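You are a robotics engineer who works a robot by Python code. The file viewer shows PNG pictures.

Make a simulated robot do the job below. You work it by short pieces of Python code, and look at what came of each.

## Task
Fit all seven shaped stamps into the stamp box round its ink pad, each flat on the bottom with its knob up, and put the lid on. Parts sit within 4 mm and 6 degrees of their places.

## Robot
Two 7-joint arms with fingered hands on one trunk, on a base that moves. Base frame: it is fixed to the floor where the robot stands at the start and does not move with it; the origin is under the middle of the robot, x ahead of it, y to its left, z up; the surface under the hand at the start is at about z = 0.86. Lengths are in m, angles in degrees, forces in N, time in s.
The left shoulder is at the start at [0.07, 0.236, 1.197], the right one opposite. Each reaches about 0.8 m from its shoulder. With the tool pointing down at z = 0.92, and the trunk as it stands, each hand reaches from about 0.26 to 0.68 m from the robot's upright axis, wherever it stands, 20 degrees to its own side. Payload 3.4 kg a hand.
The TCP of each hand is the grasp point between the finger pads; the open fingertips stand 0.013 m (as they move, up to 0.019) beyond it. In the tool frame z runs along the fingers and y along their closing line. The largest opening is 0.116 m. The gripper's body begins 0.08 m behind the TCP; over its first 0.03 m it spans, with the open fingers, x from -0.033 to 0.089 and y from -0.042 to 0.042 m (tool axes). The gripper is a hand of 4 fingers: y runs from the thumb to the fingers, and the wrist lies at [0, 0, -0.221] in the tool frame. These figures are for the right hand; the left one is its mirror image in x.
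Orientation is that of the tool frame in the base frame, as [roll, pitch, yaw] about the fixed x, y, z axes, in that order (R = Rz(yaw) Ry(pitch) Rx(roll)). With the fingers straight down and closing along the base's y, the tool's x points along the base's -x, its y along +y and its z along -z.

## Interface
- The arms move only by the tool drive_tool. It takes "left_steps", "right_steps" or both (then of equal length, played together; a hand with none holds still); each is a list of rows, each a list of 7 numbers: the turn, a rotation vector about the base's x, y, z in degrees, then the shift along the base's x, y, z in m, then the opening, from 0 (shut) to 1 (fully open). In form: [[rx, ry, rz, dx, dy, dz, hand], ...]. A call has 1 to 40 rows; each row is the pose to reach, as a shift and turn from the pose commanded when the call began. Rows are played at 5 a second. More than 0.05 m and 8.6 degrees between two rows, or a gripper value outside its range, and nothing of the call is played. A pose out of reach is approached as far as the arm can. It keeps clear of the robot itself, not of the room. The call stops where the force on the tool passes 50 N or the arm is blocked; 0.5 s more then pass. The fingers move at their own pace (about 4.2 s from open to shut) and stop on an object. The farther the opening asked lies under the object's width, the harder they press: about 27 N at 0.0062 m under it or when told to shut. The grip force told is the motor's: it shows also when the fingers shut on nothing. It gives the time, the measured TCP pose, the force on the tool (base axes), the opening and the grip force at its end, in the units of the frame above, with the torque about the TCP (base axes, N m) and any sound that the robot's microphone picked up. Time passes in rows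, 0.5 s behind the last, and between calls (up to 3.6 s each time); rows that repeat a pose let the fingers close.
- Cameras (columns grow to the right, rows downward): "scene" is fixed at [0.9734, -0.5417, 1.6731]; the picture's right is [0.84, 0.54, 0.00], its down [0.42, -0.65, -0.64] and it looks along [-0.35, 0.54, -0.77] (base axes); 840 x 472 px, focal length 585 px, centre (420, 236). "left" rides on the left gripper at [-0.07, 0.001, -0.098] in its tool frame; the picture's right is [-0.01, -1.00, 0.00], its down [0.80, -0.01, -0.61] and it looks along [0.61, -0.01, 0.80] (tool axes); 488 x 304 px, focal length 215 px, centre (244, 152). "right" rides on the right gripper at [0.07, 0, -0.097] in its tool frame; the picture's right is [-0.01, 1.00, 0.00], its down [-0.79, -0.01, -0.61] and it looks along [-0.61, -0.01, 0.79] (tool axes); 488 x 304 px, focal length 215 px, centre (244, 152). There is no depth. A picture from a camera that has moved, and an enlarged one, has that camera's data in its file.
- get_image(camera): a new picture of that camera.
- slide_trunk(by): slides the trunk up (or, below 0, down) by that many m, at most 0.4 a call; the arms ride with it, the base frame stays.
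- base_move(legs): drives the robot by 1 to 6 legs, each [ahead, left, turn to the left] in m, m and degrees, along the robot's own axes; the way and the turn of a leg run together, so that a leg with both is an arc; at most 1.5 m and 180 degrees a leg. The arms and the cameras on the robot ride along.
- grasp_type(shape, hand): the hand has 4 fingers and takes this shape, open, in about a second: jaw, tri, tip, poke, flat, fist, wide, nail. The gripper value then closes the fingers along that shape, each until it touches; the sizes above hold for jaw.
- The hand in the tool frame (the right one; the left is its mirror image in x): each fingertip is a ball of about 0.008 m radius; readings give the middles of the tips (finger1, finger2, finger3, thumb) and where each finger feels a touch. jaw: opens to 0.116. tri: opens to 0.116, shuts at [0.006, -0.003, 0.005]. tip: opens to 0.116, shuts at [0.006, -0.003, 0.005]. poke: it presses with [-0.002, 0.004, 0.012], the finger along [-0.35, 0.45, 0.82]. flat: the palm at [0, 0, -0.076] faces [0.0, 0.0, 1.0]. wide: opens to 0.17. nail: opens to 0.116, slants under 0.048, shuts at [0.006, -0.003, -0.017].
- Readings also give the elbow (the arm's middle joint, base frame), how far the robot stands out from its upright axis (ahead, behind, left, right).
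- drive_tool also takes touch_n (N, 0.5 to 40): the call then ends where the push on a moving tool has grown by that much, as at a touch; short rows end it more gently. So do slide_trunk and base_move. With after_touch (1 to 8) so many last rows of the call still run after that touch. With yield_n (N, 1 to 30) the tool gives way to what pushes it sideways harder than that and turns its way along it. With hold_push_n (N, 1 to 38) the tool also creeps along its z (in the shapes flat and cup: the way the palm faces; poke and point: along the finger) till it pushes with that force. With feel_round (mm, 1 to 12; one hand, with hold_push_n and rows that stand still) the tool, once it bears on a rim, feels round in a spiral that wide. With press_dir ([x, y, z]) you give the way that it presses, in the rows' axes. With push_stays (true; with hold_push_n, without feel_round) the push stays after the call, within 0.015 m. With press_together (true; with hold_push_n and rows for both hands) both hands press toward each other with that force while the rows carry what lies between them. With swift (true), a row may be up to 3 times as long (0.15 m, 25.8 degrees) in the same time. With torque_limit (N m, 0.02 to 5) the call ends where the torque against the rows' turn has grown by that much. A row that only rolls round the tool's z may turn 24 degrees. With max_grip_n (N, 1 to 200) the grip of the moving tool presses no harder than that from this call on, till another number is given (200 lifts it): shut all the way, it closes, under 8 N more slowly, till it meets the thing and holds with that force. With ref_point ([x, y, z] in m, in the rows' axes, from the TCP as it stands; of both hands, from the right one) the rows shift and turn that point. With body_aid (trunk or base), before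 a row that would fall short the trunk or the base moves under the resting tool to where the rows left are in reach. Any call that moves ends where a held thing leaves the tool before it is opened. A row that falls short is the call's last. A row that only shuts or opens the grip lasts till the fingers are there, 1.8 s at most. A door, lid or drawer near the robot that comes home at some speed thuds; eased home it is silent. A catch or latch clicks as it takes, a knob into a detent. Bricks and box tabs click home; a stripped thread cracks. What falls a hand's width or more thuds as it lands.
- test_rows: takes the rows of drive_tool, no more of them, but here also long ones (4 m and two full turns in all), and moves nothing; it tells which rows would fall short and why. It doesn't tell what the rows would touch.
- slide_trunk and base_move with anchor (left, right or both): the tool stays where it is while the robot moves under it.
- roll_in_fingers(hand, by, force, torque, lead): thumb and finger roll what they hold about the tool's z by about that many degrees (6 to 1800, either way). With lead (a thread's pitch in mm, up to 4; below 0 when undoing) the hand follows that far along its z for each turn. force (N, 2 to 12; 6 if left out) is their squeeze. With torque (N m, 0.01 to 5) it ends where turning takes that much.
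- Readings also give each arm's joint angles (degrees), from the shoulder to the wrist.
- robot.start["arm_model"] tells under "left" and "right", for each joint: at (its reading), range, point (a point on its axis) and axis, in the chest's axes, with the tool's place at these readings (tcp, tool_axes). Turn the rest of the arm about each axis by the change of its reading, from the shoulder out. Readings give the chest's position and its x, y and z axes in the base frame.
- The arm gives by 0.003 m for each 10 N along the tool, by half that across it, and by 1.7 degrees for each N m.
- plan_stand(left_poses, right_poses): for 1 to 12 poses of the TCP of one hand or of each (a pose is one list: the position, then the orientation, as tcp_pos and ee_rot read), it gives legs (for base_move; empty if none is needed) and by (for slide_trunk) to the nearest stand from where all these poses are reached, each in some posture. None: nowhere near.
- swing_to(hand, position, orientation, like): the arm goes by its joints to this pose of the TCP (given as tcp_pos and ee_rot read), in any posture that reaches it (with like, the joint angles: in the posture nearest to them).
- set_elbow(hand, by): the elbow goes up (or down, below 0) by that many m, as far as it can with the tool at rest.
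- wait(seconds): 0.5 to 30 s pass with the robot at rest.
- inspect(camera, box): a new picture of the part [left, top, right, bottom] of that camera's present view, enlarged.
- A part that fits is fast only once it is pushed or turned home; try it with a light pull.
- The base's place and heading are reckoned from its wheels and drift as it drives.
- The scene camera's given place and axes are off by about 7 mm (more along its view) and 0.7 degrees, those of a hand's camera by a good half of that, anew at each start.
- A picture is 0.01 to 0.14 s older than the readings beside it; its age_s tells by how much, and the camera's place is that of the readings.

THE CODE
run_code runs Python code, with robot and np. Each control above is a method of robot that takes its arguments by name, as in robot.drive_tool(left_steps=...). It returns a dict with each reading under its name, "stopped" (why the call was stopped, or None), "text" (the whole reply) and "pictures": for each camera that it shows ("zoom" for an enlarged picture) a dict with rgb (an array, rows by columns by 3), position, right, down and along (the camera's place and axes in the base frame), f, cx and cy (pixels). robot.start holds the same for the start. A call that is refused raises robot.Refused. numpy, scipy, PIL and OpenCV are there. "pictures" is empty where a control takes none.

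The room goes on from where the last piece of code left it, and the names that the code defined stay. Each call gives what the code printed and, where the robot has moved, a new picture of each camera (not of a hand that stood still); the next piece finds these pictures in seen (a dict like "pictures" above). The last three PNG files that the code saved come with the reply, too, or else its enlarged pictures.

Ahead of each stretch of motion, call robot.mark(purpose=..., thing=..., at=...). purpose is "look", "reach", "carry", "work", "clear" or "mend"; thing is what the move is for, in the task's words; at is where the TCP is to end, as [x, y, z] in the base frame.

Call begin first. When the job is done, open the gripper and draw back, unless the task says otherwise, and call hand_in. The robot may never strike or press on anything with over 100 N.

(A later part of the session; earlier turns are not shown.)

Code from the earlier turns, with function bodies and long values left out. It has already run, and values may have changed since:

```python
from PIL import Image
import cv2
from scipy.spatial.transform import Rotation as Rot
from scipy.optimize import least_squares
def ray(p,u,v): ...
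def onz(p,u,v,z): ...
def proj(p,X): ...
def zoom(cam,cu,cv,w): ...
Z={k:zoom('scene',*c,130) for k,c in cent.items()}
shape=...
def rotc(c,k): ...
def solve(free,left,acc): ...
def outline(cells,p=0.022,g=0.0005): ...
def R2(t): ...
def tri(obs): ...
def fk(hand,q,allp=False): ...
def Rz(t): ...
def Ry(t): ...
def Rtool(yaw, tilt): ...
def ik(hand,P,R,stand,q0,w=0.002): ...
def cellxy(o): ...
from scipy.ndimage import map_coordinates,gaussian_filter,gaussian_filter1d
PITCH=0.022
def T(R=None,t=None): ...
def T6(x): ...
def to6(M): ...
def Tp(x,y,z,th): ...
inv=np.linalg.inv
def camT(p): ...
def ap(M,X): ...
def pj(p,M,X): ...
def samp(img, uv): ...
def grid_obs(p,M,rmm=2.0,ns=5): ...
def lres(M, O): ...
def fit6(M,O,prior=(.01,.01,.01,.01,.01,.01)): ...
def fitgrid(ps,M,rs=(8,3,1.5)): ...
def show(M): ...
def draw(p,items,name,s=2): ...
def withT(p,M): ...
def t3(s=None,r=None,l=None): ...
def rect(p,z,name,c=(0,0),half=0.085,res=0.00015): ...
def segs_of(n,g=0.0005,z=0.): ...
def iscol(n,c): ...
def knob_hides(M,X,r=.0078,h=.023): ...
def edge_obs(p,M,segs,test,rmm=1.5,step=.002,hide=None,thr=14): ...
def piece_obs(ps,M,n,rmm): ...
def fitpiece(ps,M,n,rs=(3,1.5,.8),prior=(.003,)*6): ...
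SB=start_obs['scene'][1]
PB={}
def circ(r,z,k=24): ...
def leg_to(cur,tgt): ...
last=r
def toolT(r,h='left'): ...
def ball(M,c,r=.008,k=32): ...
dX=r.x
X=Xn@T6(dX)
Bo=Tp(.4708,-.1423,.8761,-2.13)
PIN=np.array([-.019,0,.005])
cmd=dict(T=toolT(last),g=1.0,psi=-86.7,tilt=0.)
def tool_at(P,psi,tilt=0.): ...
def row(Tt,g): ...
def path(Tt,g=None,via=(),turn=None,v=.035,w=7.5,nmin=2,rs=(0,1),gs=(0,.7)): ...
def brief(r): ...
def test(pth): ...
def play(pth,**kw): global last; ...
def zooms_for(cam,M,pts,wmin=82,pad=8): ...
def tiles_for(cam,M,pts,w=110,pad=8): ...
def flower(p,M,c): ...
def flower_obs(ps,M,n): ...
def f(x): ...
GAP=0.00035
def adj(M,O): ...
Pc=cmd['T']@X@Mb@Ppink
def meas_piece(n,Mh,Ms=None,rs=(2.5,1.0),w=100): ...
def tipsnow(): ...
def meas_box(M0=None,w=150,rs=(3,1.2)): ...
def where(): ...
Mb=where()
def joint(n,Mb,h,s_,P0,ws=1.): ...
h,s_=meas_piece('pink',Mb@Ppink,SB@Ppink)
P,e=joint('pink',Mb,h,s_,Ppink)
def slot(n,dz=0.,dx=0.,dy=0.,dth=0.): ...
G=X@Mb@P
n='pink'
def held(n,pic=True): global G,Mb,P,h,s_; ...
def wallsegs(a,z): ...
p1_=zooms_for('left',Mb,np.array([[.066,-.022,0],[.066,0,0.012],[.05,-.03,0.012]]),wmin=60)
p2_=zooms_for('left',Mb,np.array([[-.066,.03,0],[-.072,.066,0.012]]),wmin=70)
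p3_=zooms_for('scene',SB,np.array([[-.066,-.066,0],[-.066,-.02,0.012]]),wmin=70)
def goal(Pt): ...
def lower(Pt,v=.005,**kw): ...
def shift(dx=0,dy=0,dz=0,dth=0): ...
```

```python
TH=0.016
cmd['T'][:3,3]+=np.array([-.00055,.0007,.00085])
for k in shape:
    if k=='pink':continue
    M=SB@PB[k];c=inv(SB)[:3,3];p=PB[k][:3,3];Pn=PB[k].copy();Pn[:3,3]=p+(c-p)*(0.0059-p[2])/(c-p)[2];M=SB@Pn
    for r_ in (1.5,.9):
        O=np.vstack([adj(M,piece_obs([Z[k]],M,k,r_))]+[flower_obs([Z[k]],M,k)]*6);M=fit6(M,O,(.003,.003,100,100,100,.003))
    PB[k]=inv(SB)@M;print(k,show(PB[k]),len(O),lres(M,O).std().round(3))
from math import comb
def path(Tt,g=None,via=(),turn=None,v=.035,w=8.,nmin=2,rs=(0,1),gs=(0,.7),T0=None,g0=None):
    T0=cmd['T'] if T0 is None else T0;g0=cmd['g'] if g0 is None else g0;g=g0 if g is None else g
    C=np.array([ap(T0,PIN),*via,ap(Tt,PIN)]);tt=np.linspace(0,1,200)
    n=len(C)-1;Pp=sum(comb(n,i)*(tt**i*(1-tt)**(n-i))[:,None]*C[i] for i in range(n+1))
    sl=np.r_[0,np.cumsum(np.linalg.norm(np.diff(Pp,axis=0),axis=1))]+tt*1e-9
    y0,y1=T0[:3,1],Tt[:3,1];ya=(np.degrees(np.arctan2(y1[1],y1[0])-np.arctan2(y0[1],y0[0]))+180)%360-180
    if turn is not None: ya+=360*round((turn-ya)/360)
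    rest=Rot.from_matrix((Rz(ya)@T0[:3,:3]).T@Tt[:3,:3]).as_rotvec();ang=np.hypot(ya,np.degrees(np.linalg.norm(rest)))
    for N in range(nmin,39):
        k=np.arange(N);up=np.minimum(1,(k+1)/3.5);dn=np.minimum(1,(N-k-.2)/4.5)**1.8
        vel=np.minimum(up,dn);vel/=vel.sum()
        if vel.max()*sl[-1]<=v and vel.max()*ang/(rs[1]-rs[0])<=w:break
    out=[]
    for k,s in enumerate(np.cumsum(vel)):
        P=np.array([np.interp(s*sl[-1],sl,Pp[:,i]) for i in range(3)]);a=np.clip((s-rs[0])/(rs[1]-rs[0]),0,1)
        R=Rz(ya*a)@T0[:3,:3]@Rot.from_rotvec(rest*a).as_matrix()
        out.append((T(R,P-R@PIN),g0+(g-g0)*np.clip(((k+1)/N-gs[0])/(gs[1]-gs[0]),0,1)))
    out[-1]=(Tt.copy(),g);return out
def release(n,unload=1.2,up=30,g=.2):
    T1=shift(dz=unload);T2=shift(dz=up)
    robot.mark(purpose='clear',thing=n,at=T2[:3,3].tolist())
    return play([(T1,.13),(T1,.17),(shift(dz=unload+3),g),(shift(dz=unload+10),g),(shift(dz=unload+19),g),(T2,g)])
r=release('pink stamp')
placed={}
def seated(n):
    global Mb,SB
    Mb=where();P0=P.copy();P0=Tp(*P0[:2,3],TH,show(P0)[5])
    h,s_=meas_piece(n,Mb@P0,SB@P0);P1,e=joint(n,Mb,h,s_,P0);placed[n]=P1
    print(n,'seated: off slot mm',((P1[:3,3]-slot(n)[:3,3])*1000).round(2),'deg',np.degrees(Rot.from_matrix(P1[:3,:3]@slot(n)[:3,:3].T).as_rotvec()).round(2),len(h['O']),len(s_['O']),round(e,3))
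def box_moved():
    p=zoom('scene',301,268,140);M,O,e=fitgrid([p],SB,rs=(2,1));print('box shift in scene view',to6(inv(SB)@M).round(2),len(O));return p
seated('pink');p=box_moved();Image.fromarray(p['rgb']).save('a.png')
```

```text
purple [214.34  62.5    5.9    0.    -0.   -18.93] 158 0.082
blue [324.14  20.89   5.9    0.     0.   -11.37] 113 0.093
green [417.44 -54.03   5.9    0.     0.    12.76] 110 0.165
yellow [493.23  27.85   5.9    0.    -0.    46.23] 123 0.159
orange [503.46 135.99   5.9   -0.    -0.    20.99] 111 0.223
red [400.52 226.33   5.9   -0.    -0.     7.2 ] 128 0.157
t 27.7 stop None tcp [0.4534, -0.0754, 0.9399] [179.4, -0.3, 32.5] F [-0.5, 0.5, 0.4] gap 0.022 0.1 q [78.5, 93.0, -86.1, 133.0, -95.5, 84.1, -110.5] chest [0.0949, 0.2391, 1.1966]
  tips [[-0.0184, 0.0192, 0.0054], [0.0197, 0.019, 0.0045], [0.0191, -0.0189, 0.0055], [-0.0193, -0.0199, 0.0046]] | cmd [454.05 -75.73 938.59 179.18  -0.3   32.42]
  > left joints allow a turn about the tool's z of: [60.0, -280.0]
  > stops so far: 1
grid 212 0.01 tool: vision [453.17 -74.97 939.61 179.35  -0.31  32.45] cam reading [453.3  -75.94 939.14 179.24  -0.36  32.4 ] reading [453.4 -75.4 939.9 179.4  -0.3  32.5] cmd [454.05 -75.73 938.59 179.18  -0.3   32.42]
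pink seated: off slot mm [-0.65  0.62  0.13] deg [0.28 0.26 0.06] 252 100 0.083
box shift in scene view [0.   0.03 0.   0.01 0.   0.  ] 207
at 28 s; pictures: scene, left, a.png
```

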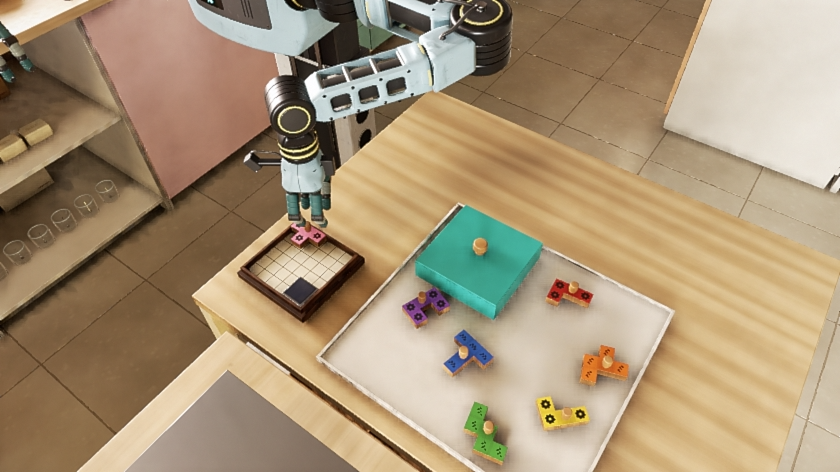

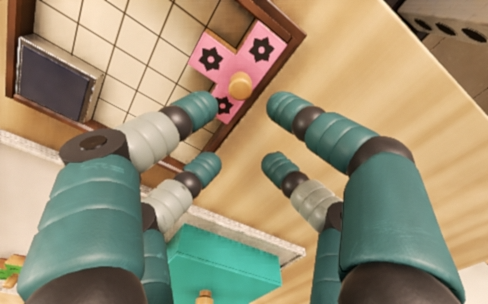

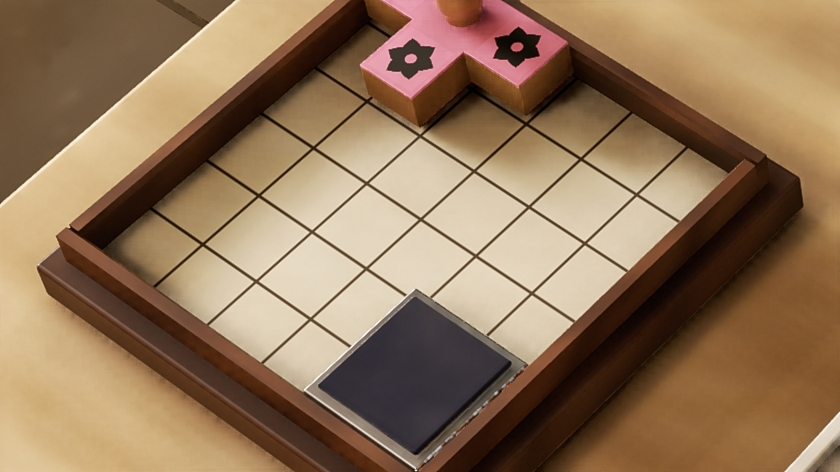

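```python
HG=.0138
def reach(n,psi,tilt=0.,via=None,hov=.016,g=.22,turn=None,rs=(0,.85)):
    Pw=Bo@PB[n];Tg=tool_at(Pw[:3,3]+[0,0,HG],psi,tilt);Tt=tool_at(Pw[:3,3]+[0,0,HG+hov],psi,tilt)
    p0=ap(cmd['T'],PIN);p1=ap(Tt,PIN)
    pth=path(Tt,g,via=[p0+via[0],p1+via[1]],turn=turn,rs=rs,v=.04)
    print(np.array([ap(q[0],PIN) for q in pth[::2]]).round(3).tolist())
    t=robot.test_rows(left_steps=[row(*q) for q in pth])['text'];print(t.split('\n')[0])
    if not t.startswith('every row'): print(t);return
    robot.mark(purpose='reach',thing=n+' stamp',at=Tg[:3,3].tolist())
    return play(pth)
def look(n):
    """stamp on the tray from the hand camera, held level at its known height"""
    global h,Pc
    C=cmd['T']@X;h,_=meas_piece(n,inv(C)@Bo@PB[n],rs=(4,2,1))
    Cr=camT(h['pic'])@T6(dX);Cm=Cr.copy();Cm[:3,3]=(Cr[:3,3]+(toolT(last)@X)[:3,3]+C[:3,3])/3
    P0=Cm@h['M'];P0=Tp(*P0[:3,3],show(P0)[5]);M=fit6(inv(Cm)@P0,h['O'],(.003,.003,.003,10,10,.003))
    Pc=Cm@M
    print(len(h['O']),h['nf'],round(h['e'],3),'free',show(Cm@h['M']),'level',show(Pc),'expected',show(Bo@PB[n]),'\nby cmd',show(C@M)[:3],'by cam reading',show(Cr@M)[:3],'by reading',show(toolT(last)@X@M)[:3])
    O=h['O'];draw(h['pic'],[(M,segs_of(n,GAP),(0,255,255)),(M,np.stack([O[:,:3],O[:,:3]+np.c_[O[:,4],-O[:,3],0*O[:,3]]*.001],1),(0,0,0))],'a.png',2)
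n='red'
r=reach(n,-120,via=([.03,0,.10],[-.01,0,.13]))
if r: look(n)
```

```text
[[0.442, -0.085, 0.943], [0.482, -0.074, 0.976], [0.549, -0.051, 0.998], [0.619, -0.026, 1.008], [0.69, 0.0, 1.008], [0.76, 0.026, 0.999], [0.827, 0.051, 0.977], [0.873, 0.067, 0.935], [0.879, 0.069, 0.913]]
left hand would fall short: row 15, 16, 17, 18 (row 15: joint 7 at its end (1 is at the shoulder); short by 0.03 m and 0.0 degrees; another posture of the arm reaches the last pose; with body_aid the robot looks for a place from which the rows are in reach)
left hand would fall short: row 15, 16, 17, 18 (row 15: joint 7 at its end (1 is at the shoulder); short by 0.03 m and 0.0 degrees; another posture of the arm reaches the last pose; with body_aid the robot looks for a place from which the rows are in reach)
left fingertips at the last pose, as now bent (base frame): [[0.897, 0.06, 0.911], [0.916, 0.092, 0.911], [0.883, 0.112, 0.911], [0.863, 0.079, 0.911]]
at 28 s; pictures: scene
```

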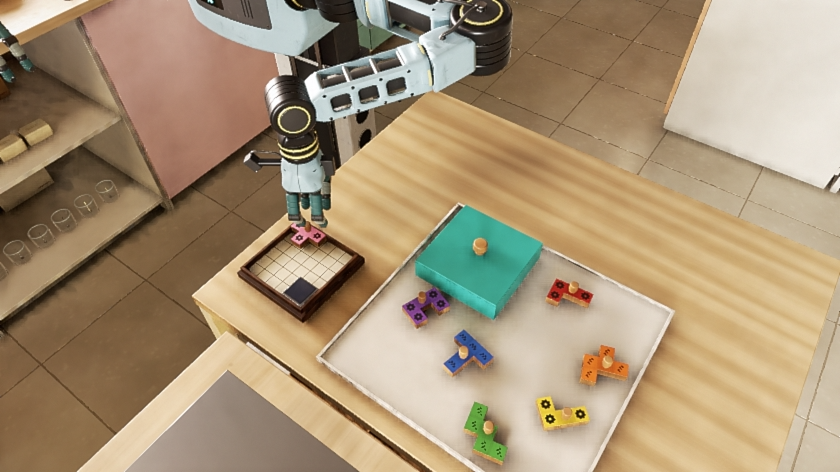

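```python
r=reach(n,-70,via=([.03,0,.10],[-.01,0,.13]))
if r: look(n)
```

```text
[[0.442, -0.085, 0.943], [0.482, -0.074, 0.976], [0.549, -0.051, 0.998], [0.619, -0.026, 1.008], [0.69, 0.0, 1.008], [0.76, 0.026, 0.999], [0.827, 0.051, 0.977], [0.873, 0.067, 0.935], [0.879, 0.069, 0.913]]
every row is in reach
t 31.6 stop None tcp [0.8729, 0.0883, 0.9156] [-179.6, 0.0, 109.9] F [-0.4, -0.1, -0.5] gap 0.0238 0.1 q [82.0, 100.8, -99.8, 47.8, -76.5, 78.2, -127.9] chest [0.0968, 0.2386, 1.1981]
  tips [[-0.0188, 0.0197, 0.0046], [0.0187, 0.021, 0.0052], [0.0191, -0.0201, 0.0047], [-0.0195, -0.021, 0.0049]] | cmd [872.95  86.84 916.8  180.     0.   110.  ]
  > left joints allow a turn about the tool's z of: [40.0, -300.0]
  > stops so far: 1
152 2 0.075 free [879.22  68.61 880.34  -3.    -0.24   4.97] level [879.17  68.67 880.61  -0.    -0.     4.68] expected [879.45  68.99 882.    -0.    -0.     5.07] 
by cmd [879.46  68.29 881.49] by cam reading [879.51  68.41 880.08] by reading [879.14  69.65 880.29]
at 32 s; pictures: scene, left, a.png
```

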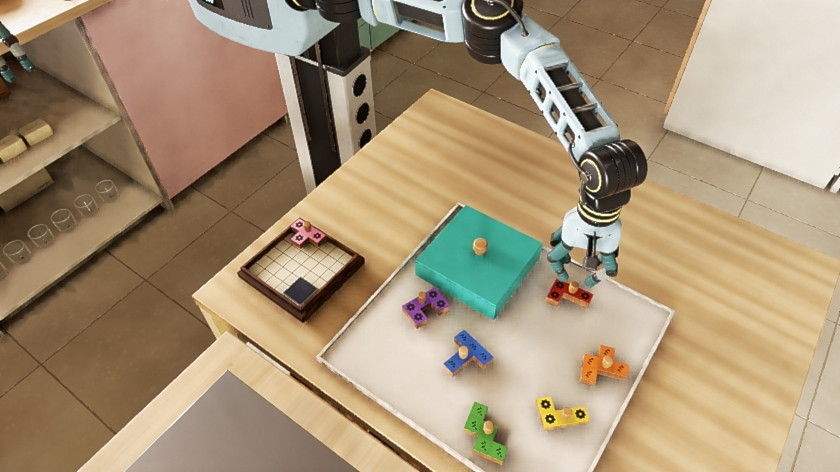

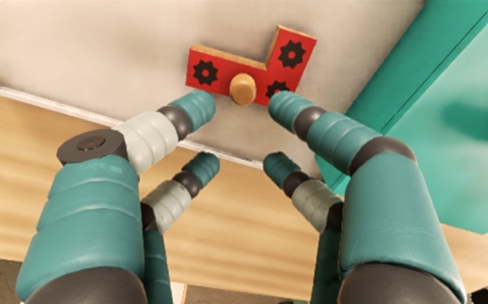

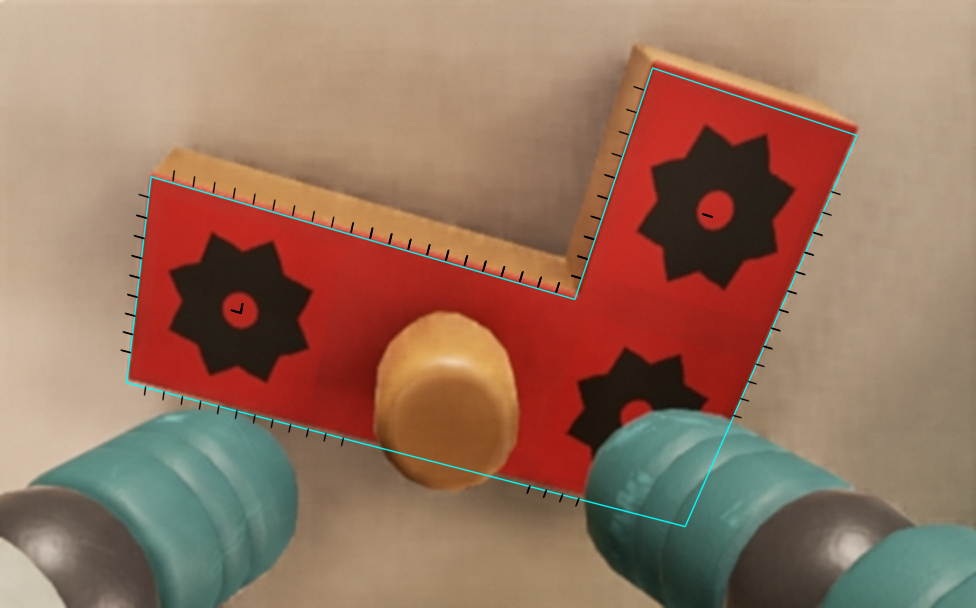

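```python
def edge_report(MM,Oh,n):
    O1=Oh.copy();O1[:,:2]+=np.c_[Oh[:,4],-Oh[:,3]]*.001
    e=lres(MM,Oh);off=-e/(lres(MM,O1)-e)
    for A,B in segs_of(n,GAP):
        d=(B-A)/np.linalg.norm(B-A);m=(Oh[:,3:6]@d>.9)&(abs(np.cross(Oh[:,:3]-A,d)[:,2])<1e-5);v=inv(MM)[:3,3]-(A+B)/2
        if m.sum():print(d[:2],m.sum(),'slope',round((v[0]*d[1]-v[1]*d[0])/v[2],2),'out',np.median(off[m]).round(2),off[m].std().round(2))
Cr=camT(h['pic'])@T6(dX);M=inv(Cr)@Tp(.87951,.06841,.88008,4.9)
tl=tiles_for('left',M,segs_of(n).reshape(-1,3),w=90);F=flower_obs(tl+[h['pic']],M,n);Oh=piece_obs(tl,M,n,1.2)
M=fit6(M,np.vstack([F]*10),(.003,.003,.003,100,100,.003));print(show(Cr@M),lres(M,F))
edge_report(M,adj(M,Oh),n)
for i in range(3): draw(tl[i],[(M,segs_of(n,GAP),(0,255,255))],f't{i}.png',2)
```

```text
[879.6   67.76 880.98  -0.    -0.     5.01] [ 0. -0. -0.  0.]
[1. 0.] 9 slope 0.07 out -0.14 0.01
[0. 1.] 11 slope 0.2 out -0.03 0.02
[1. 0.] 38 slope 0.25 out -0.44 0.01
[0. 1.] 13 slope -0.15 out -0.14 0.01
[-1.  0.] 20 slope -0.42 out -0.17 0.02
[ 0. -1.] 17 slope -0.36 out -0.21 0.01
at 32 s; pictures: t0.png, t1.png, t2.png
```

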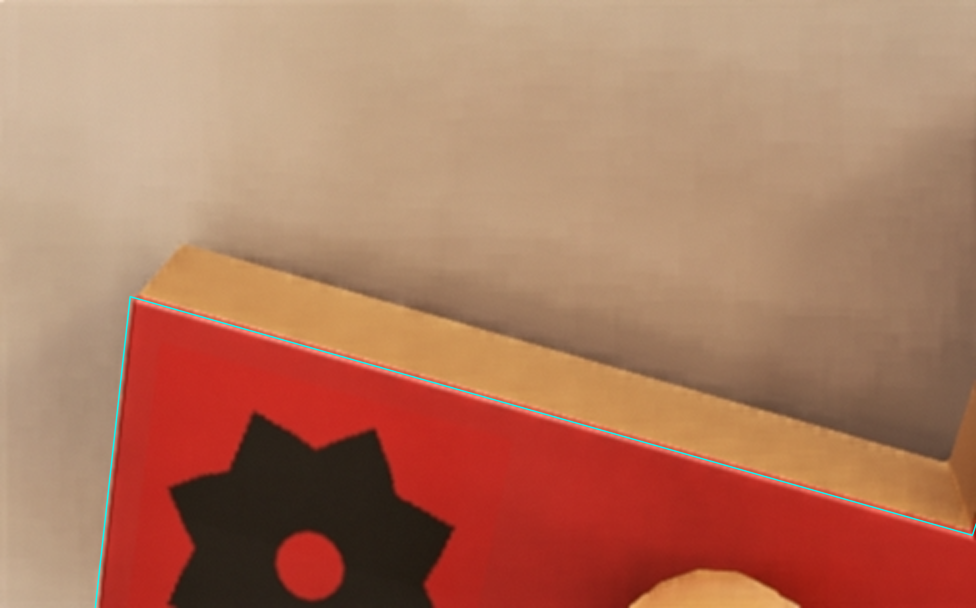

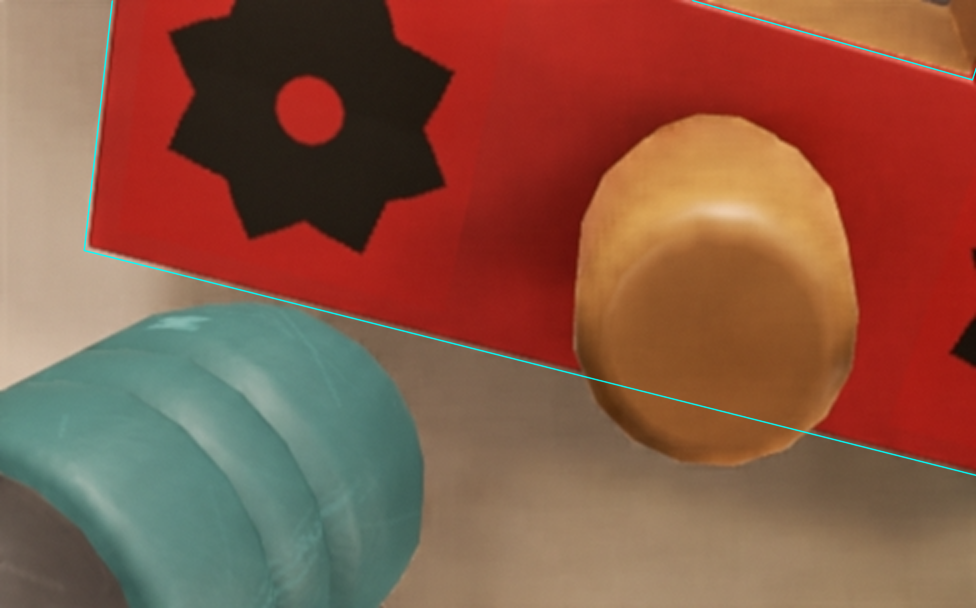

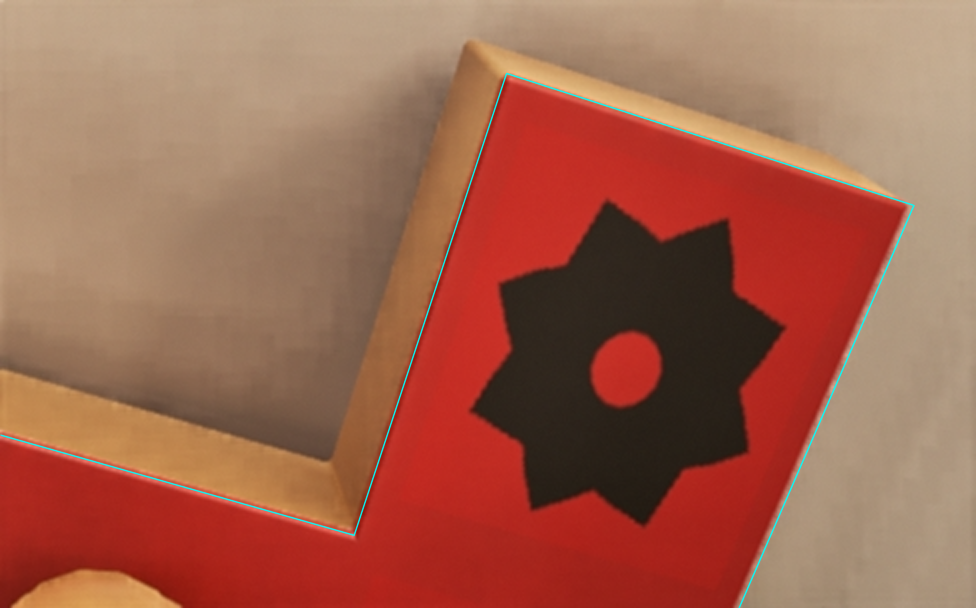

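```python
TPL={}
def make_template(p,M,n,c,save=None):
    res=.00005;g=np.arange(-.0092,.00921,res);Xc=np.array([c[0]*PITCH,c[1]*PITCH,0.])
    Gd=Xc+np.stack([*np.meshgrid(g,g,indexing='ij'),np.zeros((len(g),len(g)))],-1)
    im=samp(p['rgb'].astype(float),pj(p,M,Gd));a=gaussian_filter(im.max(-1),1.5)
    lo=np.percentile(a,5);m0=a<(lo+np.percentile(a,70))/2
    wgt=(~cv2.dilate(m0.astype(np.uint8),np.ones((13,13))).astype(bool)).astype(float)
    hi=gaussian_filter(a*wgt,25)/(gaussian_filter(wgt,25)+1e-9);m=(a<(lo+hi)/2)|cv2.erode(m0.astype(np.uint8),np.ones((9,9))).astype(bool)
    m=cv2.morphologyEx(m.astype(np.uint8),cv2.MORPH_OPEN,cv2.getStructuringElement(cv2.MORPH_ELLIPSE,(13,13)))
    out=[]
    for cn in cv2.findContours(m,cv2.RETR_LIST,cv2.CHAIN_APPROX_NONE)[0]:
        q=cn[:,0,::-1].astype(float)
        if len(q)<60:continue
        qs=gaussian_filter1d(q,2,axis=0,mode='wrap');t=gaussian_filter1d(q,5,axis=0,mode='wrap',order=1);t/=np.linalg.norm(t,axis=1)[:,None]
        for i in range(0,len(q),14):
            if t[i-7]@t[(i+7)%len(q)]<.85:continue
            d=t[i].copy();nn=np.array([d[1],-d[0]]);val=lambda s:map_coordinates(m.astype(float),(qs[i]+nn*s)[:,None],order=1,mode='nearest')[0]
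            if val(5)>.5:d=-d;nn=-nn
            if val(8)>.1 or val(16)>.1 or val(-14)<.9:continue
            out.append(np.r_[g[0]+(qs[i]+nn*.5)*res,d])
    TPL[n]=np.array(out)
    if save:
        im=im.astype(np.uint8).copy()
        for x,y,*_ in out:cv2.circle(im,(int((y-g[0])/res),int((x-g[0])/res)),1,(255,255,255),-1)
        Image.fromarray(im).save(save)
    return len(out)
def decal_obs(ps,M,n,rmm=.35):
    out=[];seen_=set()
    for p in ps:
        img=gaussian_filter(p['rgb'].astype(float),(.4,.4,0));H,W=img.shape[:2]
        for c in shape[n][1:]:
            tp=TPL[n];Xs=np.c_[tp[:,:2]+np.array(c)*PITCH,np.zeros(len(tp))];d3=np.c_[tp[:,2:],np.zeros(len(tp))];n3=np.c_[d3[:,1],-d3[:,0],d3[:,2]]
            ss=np.arange(-rmm-.4,rmm+.401,.025);uv=pj(p,M,Xs[:,None]+n3[:,None]*ss[None,:,None]/1000)
            ok=(uv.min((1,2))>2)&(uv[...,0].max(1)<W-2)&(uv[...,1].max(1)<H-2);col=samp(img,uv);a=col.max(-1)
            for i in np.where(ok)[0]:
                if (c,i) in seen_:continue
                lo,hi=a[i,:4].mean(),a[i,-4:].mean();ci=col[i,:4].mean(0)
                if hi<lo*1.8+8 or not iscol(n,col[i,-4:].mean(0)) or ci[1]>ci[0]+12 or knob_hides(M,Xs[i]):continue
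                th=(lo+hi)/2;k=np.where((a[i,:-1]<th)&(a[i,1:]>=th))[0]
                if len(k)!=1 or abs(ss[k[0]])>rmm+.1:continue
                k=k[0];q=uv[i,k]+(uv[i,k+1]-uv[i,k])*(th-a[i,k])/(a[i,k+1]-a[i,k]);seen_.add((c,i))
                out.append(np.r_[Xs[i],d3[i],(q[0]-p['cx'])/p['f'],(q[1]-p['cy'])/p['f']])
    return np.array(out).reshape(-1,8)
def pres(M,O): # in-plane distance (mm) of the sighting from the model contour
    Mi=inv(M);c=Mi[:3,3];r=np.c_[O[:,6:8],np.ones(len(O))]@Mi[:3,:3].T;q=c+r*((O[:,2]-c[2])/r[:,2])[:,None]-O[:,:3]
    return (q[:,0]*O[:,4]-q[:,1]*O[:,3])*1000
def fitd(M,O,prior=(.003,)*6):
    r=least_squares(lambda x:np.r_[pres(M@T6(x),O)-x[6],x[:6]*np.array(prior)],np.zeros(7),loss='soft_l1',f_scale=.05)
    return M@T6(r.x),r.fun[:len(O)]
print(make_template(tl[2],M,n,(-1,-1),'a.png'))
O=decal_obs(tl,M,n);M2,e=fitd(M,O);print(len(O),e.std(),show(Cr@M2))
Ms=SB@PB[n]
for _ in range(2): O=decal_obs([Z[n]],Ms,n);Ms,e=fitd(Ms,O,(.003,.003,100,100,100,.003))
print(len(O),e.std(),show(inv(SB)@Ms),show(inv(SB)@fitd(Ms,O)[0]))
```

```text
66
172 0.010088484711311827 [879.61  67.76 880.97  -0.09   0.09   5.05]
198 0.018673005079235392 [400.51 226.38   5.9   -0.    -0.     7.27] [400.53 226.29   6.03  -0.02  -0.01   7.27]
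at 32 s; pictures: a.png
```

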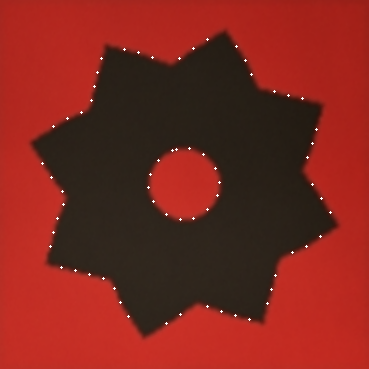

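```python
HG=.0142
def meas2(n,Mh=None,Ms=None,coarse=(2.5,1.0),w=100):
    pts=np.vstack([np.array(c)*PITCH+np.array([[-1,-1],[1,1],[1,-1],[-1,1]])*.008 for c in shape[n][1:]]);pts=np.c_[pts,np.zeros(len(pts))];res=[]
    for cam,M in (('left',Mh),('scene',Ms)):
        if M is None: res.append(None);continue
        big=zooms_for(cam,M,segs_of(n).reshape(-1,3),wmin=82 if cam=='left' else 110,pad=14)
        if cam=='left':
            for r_ in coarse:
                O=adj(M,piece_obs([big],M,n,r_))
                if len(O)>8:M=fit6(M,O,(.02,.02,.3,1.5,1.5,.02))
        tl=tiles_for(cam,M,pts,w=w,pad=4)+[big] if cam=='left' else [big];e=np.zeros(1)
        for k,rm in enumerate((.6,.35,.25)):
            O=decal_obs(tl,M,n,rm)
            if len(O)>12:M,e=fitd(M,O,(.003,)*6 if (cam=='left' and k) else (.02,.02,.3,.3,.3,.02))
        if len(O)>12:O=O[abs(e)<.15]
        res.append(dict(M=M,O=O,pic=big,e=e.std()))
    return res
def joint2(Mb,h,s_,P0):
    def f(x):
        Pq=P0@T6(x);r=[pres(Mb@Pq,h['O'])-x[6],x*.003]
        if s_ is not None and len(s_['O'])>12: r.append(.5*(pres(SB@Pq,s_['O'])-x[7]))
        return np.concatenate(r)
    r=least_squares(f,np.zeros(8),loss='soft_l1',f_scale=.05);return P0@T6(r.x),r.fun.std()
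def grasp(n,Pw,psi,tilt=0.):
    global G,h,s_
    Tt=tool_at(Pw[:3,3]+[0,0,HG],psi,tilt)@T(None,[0,-.0005,0])
    play(path(Tt,None,v=.008,nmin=4)+[(Tt,0.)],max_grip_n=15)
    h,s_=meas2(n,inv(cmd['T']@X)@Pw,SB@PB[n]);G=X@h['M']
    print('obs',len(h['O']),round(h['e'],3),len(s_['O']),'in tool',show(G),'pinch in piece',(ap(inv(G),PIN)*1000).round(2),'moved',to6(inv(PB[n])@inv(SB)@s_['M']).round(2))
    draw(h['pic'],[(h['M'],segs_of(n,GAP),(0,255,255))],'a.png',2)
Pw=cmd['T']@X@M2;print(show(Pw),show(toolT(last)@X@M2),show(Cr@M2))
grasp(n,Pw,-70)
```

```text
[879.56  67.63 882.38   0.03  -0.28   5.2 ] [879.24  69.   881.18  -0.07   0.11   5.1 ] [879.61  67.76 880.97  -0.09   0.09   5.05]
t 34.4 stop None tcp [0.8739, 0.0855, 0.9023] [-179.6, 0.0, 110.0] F [-0.5, 0.3, -0.1] gap 0.0049 15.1 q [81.2, 99.2, -103.1, 46.2, -73.2, 75.6, -128.7] chest [0.0967, 0.2386, 1.1981]
  tips [[-0.0186, 0.0121, 0.0056], [0.0184, 0.0049, 0.004], [0.0195, -0.0049, 0.0035], [-0.0182, -0.0116, 0.0042]] | cmd [872.59  85.32 901.58 180.     0.   110.  ]
  > left_touch: [[-0.018, 0.0067, 0.0052], -, -, [-0.0179, -0.0061, 0.0035]]
  > left joints allow a turn about the tool's z of: [40.0, -300.0]
  > stops so far: 1
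obs 119 0.01 170 in tool [ -17.44    0.93   19.17 -179.92   -0.51  105.45] pinch in piece [-0.61 -1.74 14.16] moved [ 1.    0.51  1.   -0.08  0.77 -0.54]
at 34 s; pictures: scene, left, a.png
```

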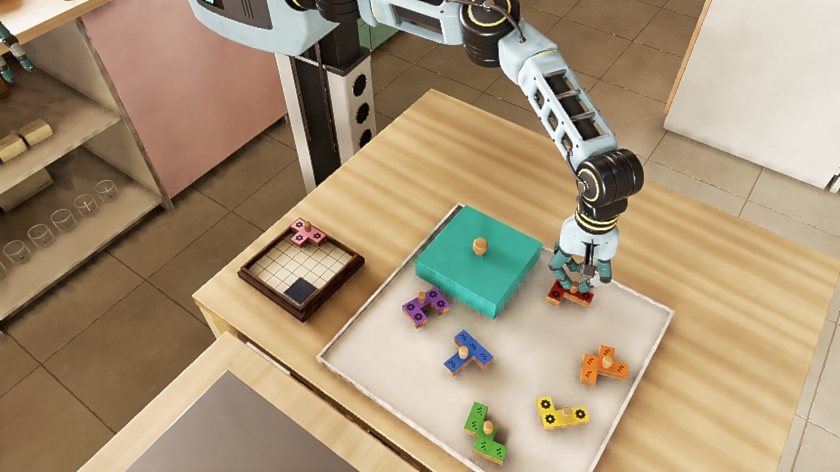

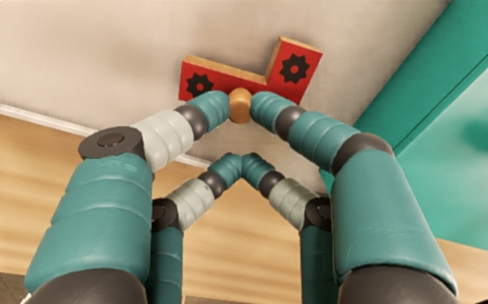

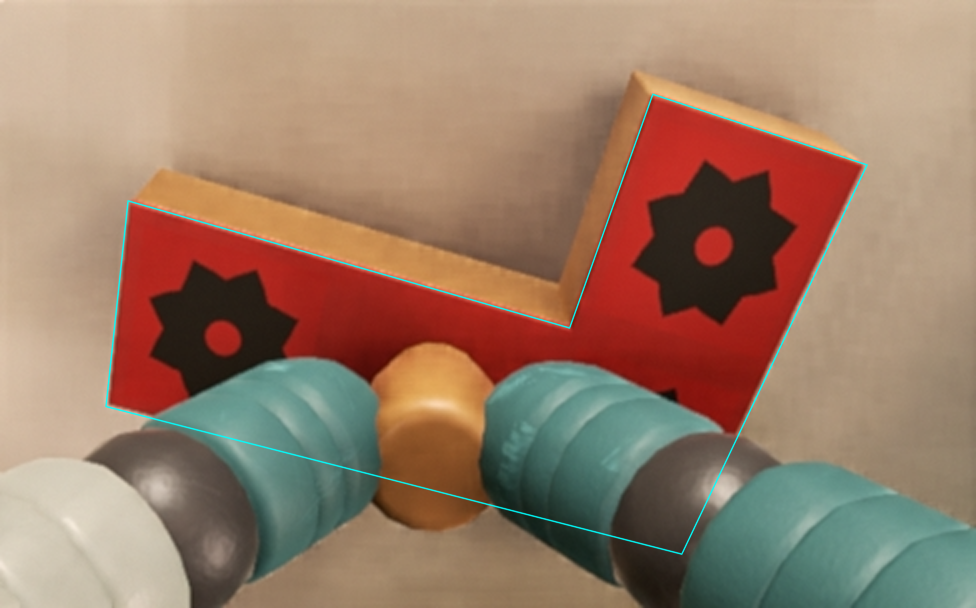

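```python
def held(n,pic=True):
    global G,Mb,P,h,s_
    Mb=where()
    h,_=meas2(n,inv(X)@G);P=inv(Mb)@h['M'];_,s_=meas2(n,None,SB@P)
    P,e=joint2(Mb,h,s_,P);G=X@Mb@P
    print('obs',len(h['O']),len(s_['O']),round(e,3),'hand only',show(inv(Mb)@h['M']),'\nin tool',show(G),'in box',show(P),'\noff slot (box axes) mm',((P[:3,3]-slot(n)[:3,3])*1000).round(2),'deg',np.degrees(Rot.from_matrix(P[:3,:3]@slot(n)[:3,:3].T).as_rotvec()).round(2),'by cmd',(((inv(Bo)@cmd['T']@G)[:3,3]-slot(n)[:3,3])*1000).round(2))
    if pic:
        draw(h['pic'],[(Mb@P,segs_of(n,GAP),(0,255,255))],'a.png',2)
        draw(s_['pic'],[(SB@P,segs_of(n,GAP),(0,255,255))],'b.png',1)
def carry(n,dz,via,turn=None,rs=(.12,.9),off=(0,0),v=.035):
    Tt=Bo@slot(n,dz,*off)@inv(G);p0=ap(cmd['T'],PIN);p1=ap(Tt,PIN)
    pth=path(Tt,0,via=[p0+a for a in via[0]]+[p1+a for a in via[1]],v=v,rs=rs,turn=turn)
    print(np.array([ap(q[0],PIN) for q in pth[::2]]).round(3).tolist())
    t=robot.test_rows(left_steps=[row(*q) for q in pth])['text']
    if not t.startswith('every row'): print(t);return
    robot.mark(purpose='carry',thing=n+' stamp',at=(Bo@slot(n)@inv(G))[:3,3].tolist())
    return play(pth)
r=carry(n,.016,([[0,0,.11],[0,0,.13]],[[0.03,0.02,.09],[0,0,.06]]),turn=173,rs=(.07,.93))
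if r: held(n)
```

```text
[[0.879, 0.067, 0.903], [0.877, 0.066, 0.935], [0.858, 0.054, 0.973], [0.823, 0.032, 0.992], [0.785, 0.009, 1.0], [0.746, -0.015, 1.004], [0.708, -0.039, 1.005], [0.669, -0.063, 1.004], [0.631, -0.087, 1.002], [0.592, -0.111, 0.998], [0.554, -0.135, 0.992], [0.517, -0.158, 0.982], [0.481, -0.181, 0.966], [0.46, -0.194, 0.937], [0.458, -0.195, 0.923]]
t 40.8 stop None tcp [0.4635, -0.213, 0.9272] [179.7, 0.3, -76.5] F [-0.5, -0.1, -0.5] gap 0.0049 14.9 q [77.8, 67.1, -83.2, 98.7, -94.9, 86.2, 131.6] chest [0.0944, 0.2376, 1.197]
  tips [[-0.0186, 0.0121, 0.0056], [0.0184, 0.0049, 0.004], [0.0195, -0.0049, 0.0035], [-0.0182, -0.0116, 0.0042]] | cmd [ 462.86 -213.64  927.19  179.53    0.21  -76.68]
  > left_touch: [[-0.018, 0.0073, 0.0056], -, -, [-0.0176, -0.0063, 0.004]]
  > left joints allow a turn about the tool's z of: [300.0, -40.0]
  > stops so far: 1
grid 197 0.003 tool: vision [ 463.58 -213.36  927.77  179.53    0.37  -76.51] cam reading [ 463.91 -213.38  926.22  179.46    0.39  -76.58] reading [ 463.5 -213.   927.2  179.7    0.3  -76.5] cmd [ 462.86 -213.64  927.19  179.53    0.21  -76.68]
obs 122 128 0.015 hand only [-10.15 -54.63  32.62  -0.51   0.36 179.65] 
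in tool [-17.42   0.72  19.16 179.8   -0.89 105.97] in box [-10.14 -54.62  32.63  -0.43   0.33 179.64] 
off slot (box axes) mm [ 0.86  0.38 16.63] deg [ 0.43 -0.34 -0.35] by cmd [ 0.21  0.04 16.  ]
at 41 s; pictures: scene, left, a.png, b.png
```

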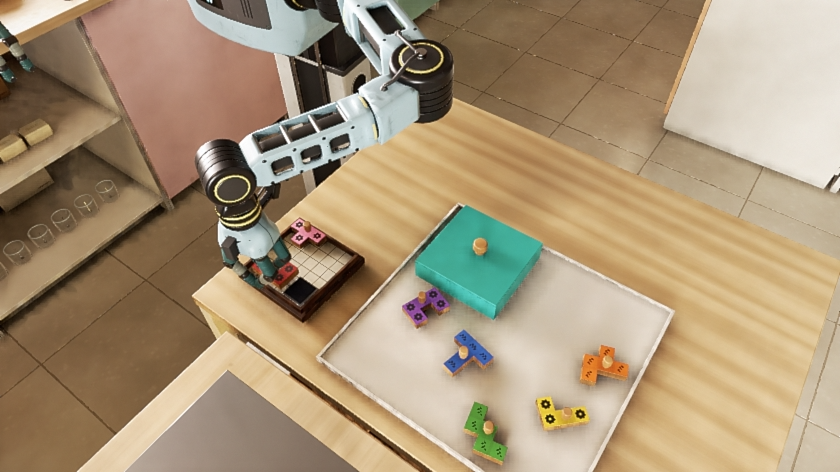

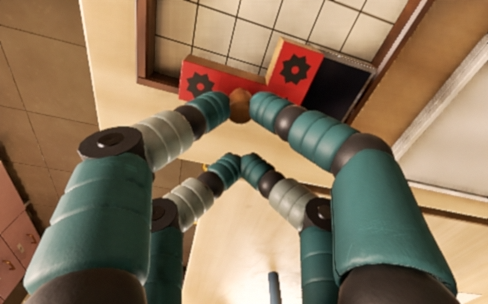

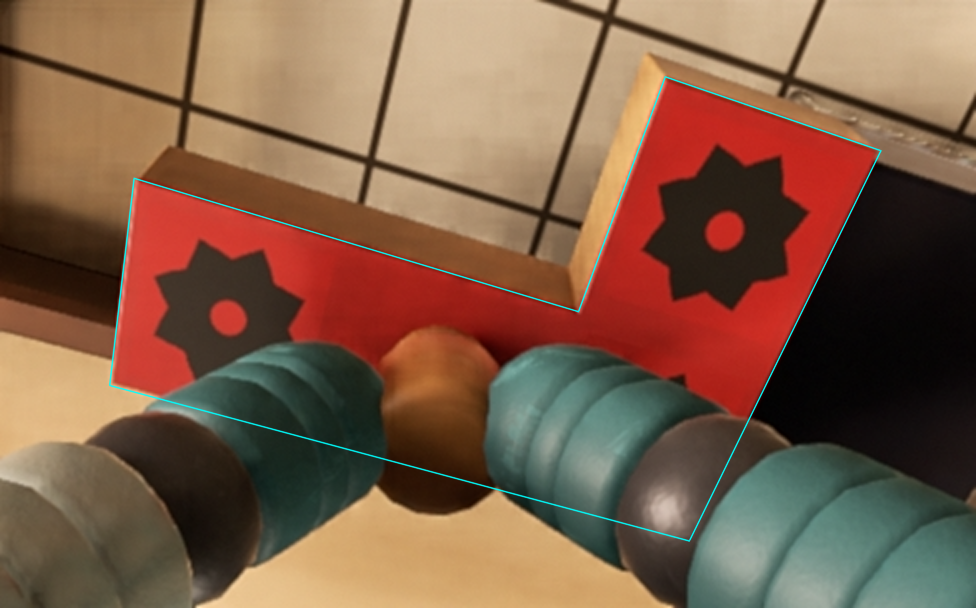

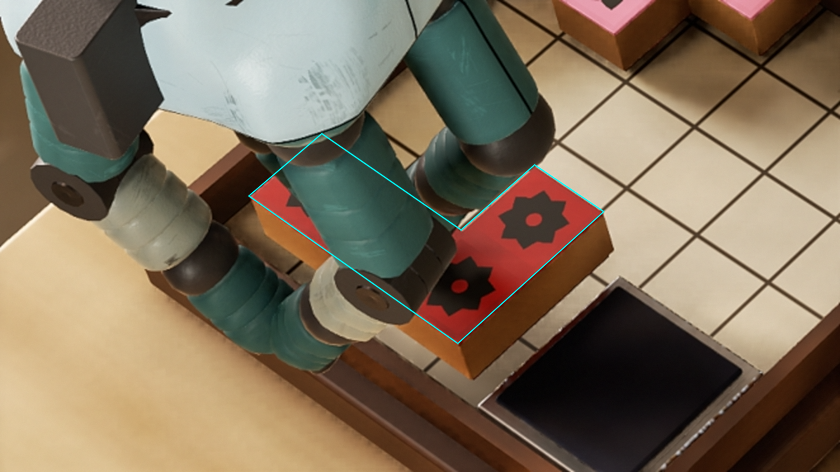

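```python
r=lower(slot(n,.004,-.0001,0),touch_n=3);held(n,False)
```

```text
t 42.1 stop None tcp [0.4611, -0.2131, 0.9157] [179.3, -0.2, -76.5] F [0.0, 0.3, -0.5] gap 0.0047 15.2 q [76.3, 67.1, -83.7, 98.9, -95.9, 83.8, 131.9] chest [0.0943, 0.2376, 1.197]
  tips [[-0.0186, 0.0121, 0.0056], [0.0184, 0.0049, 0.004], [0.0195, -0.0049, 0.0035], [-0.0182, -0.0116, 0.0042]] | cmd [ 462.1  -213.81  914.66  179.09   -0.11  -76.33]
  > left_touch: [[-0.0181, 0.0073, 0.0051], -, -, [-0.0181, -0.0063, 0.0042]]
  > left joints allow a turn about the tool's z of: [300.0, -40.0]
  > stops so far: 1
grid 134 0.004 tool: vision [ 461.86 -213.58  914.49  179.24   -0.2   -76.51] cam reading [ 462.56 -213.11  913.58  179.22   -0.23  -76.59] reading [ 461.1 -213.1  915.7  179.3   -0.2  -76.5] cmd [ 462.1  -213.81  914.66  179.09   -0.11  -76.33]
obs 122 130 0.018 hand only [-11.82 -55.08  19.09   0.15  -0.22 179.65] 
in tool [-17.46   0.63  19.16 179.89  -0.58 105.95] in box [-11.82 -55.05  19.18   0.29  -0.1  179.67] 
off slot (box axes) mm [-0.82 -0.05  3.18] deg [-0.29  0.1  -0.33] by cmd [-0.68 -0.27  3.38]
at 42 s; pictures: scene, left, 242_zoom.png, 243_zoom.png, 244_zoom.png
```

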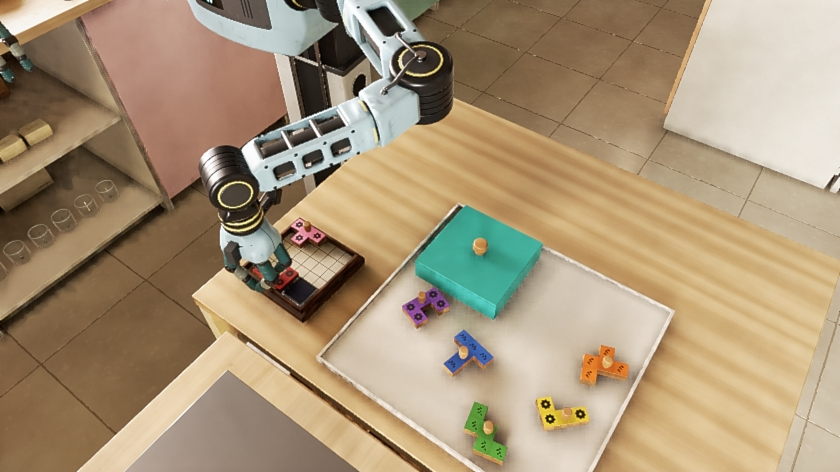

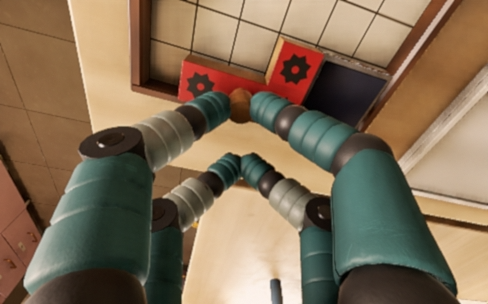

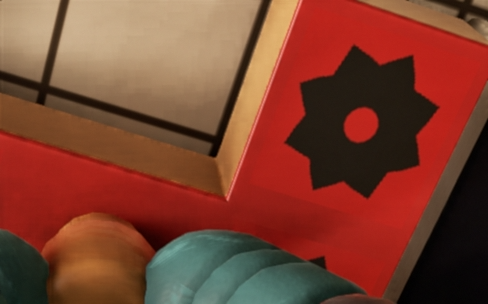

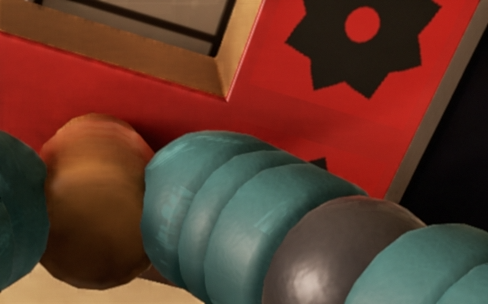

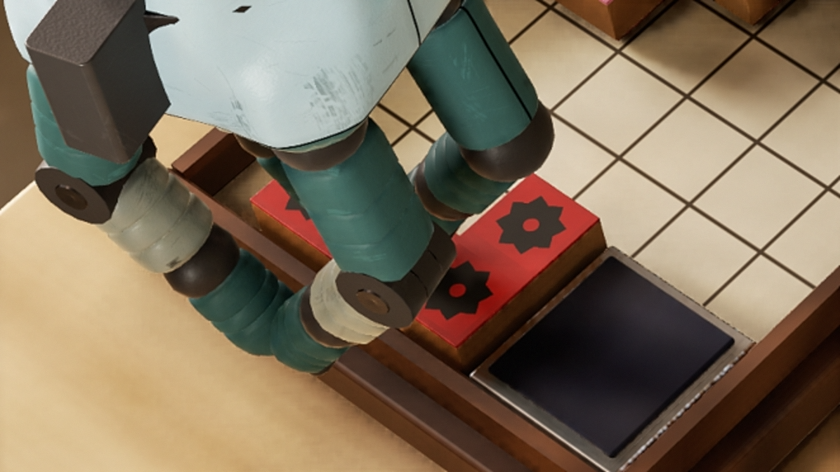

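```python
r=play(path(shift(1.4,-.5,-2.8,.33),None,nmin=3),touch_n=3);held(n)
```

```text
t 43.0 stop None tcp [0.464, -0.2146, 0.9125] [179.3, -0.2, -75.9] F [0.1, 1.3, 0.7] gap 0.0047 15.2 q [76.0, 67.0, -83.7, 98.3, -96.0, 83.5, 131.9] chest [0.0944, 0.2377, 1.197]
  tips [[-0.0186, 0.0121, 0.0056], [0.0184, 0.0049, 0.004], [0.0195, -0.0049, 0.0035], [-0.0182, -0.0116, 0.0042]] | cmd [ 463.59 -214.33  911.86  179.09   -0.11  -76.  ]
  > left_touch: [[-0.0182, 0.0072, 0.0052], -, -, [-0.0184, -0.0062, 0.0028]]
  > left joints allow a turn about the tool's z of: [300.0, -40.0]
  > stops so far: 1
grid 131 0.004 tool: vision [ 463.74 -214.55  912.08  179.23   -0.16  -76.  ] cam reading [ 464.85 -214.12  910.83  179.19   -0.19  -76.13] reading [ 464.  -214.6  912.5  179.3   -0.2  -75.9] cmd [ 463.59 -214.33  911.86  179.09   -0.11  -76.  ]
obs 122 130 0.014 hand only [ -10.08  -55.94   16.69   -0.14   -0.34 -179.95] 
in tool [-17.54   0.65  19.15 179.66  -0.49 106.06] in box [ -10.09  -55.92   16.78    0.03   -0.2  -179.93] 
off slot (box axes) mm [ 0.91 -0.92  0.78] deg [-0.03  0.2   0.07] by cmd [ 0.7  -0.71  0.59]
at 43 s; pictures: scene, a.png, b.png
```

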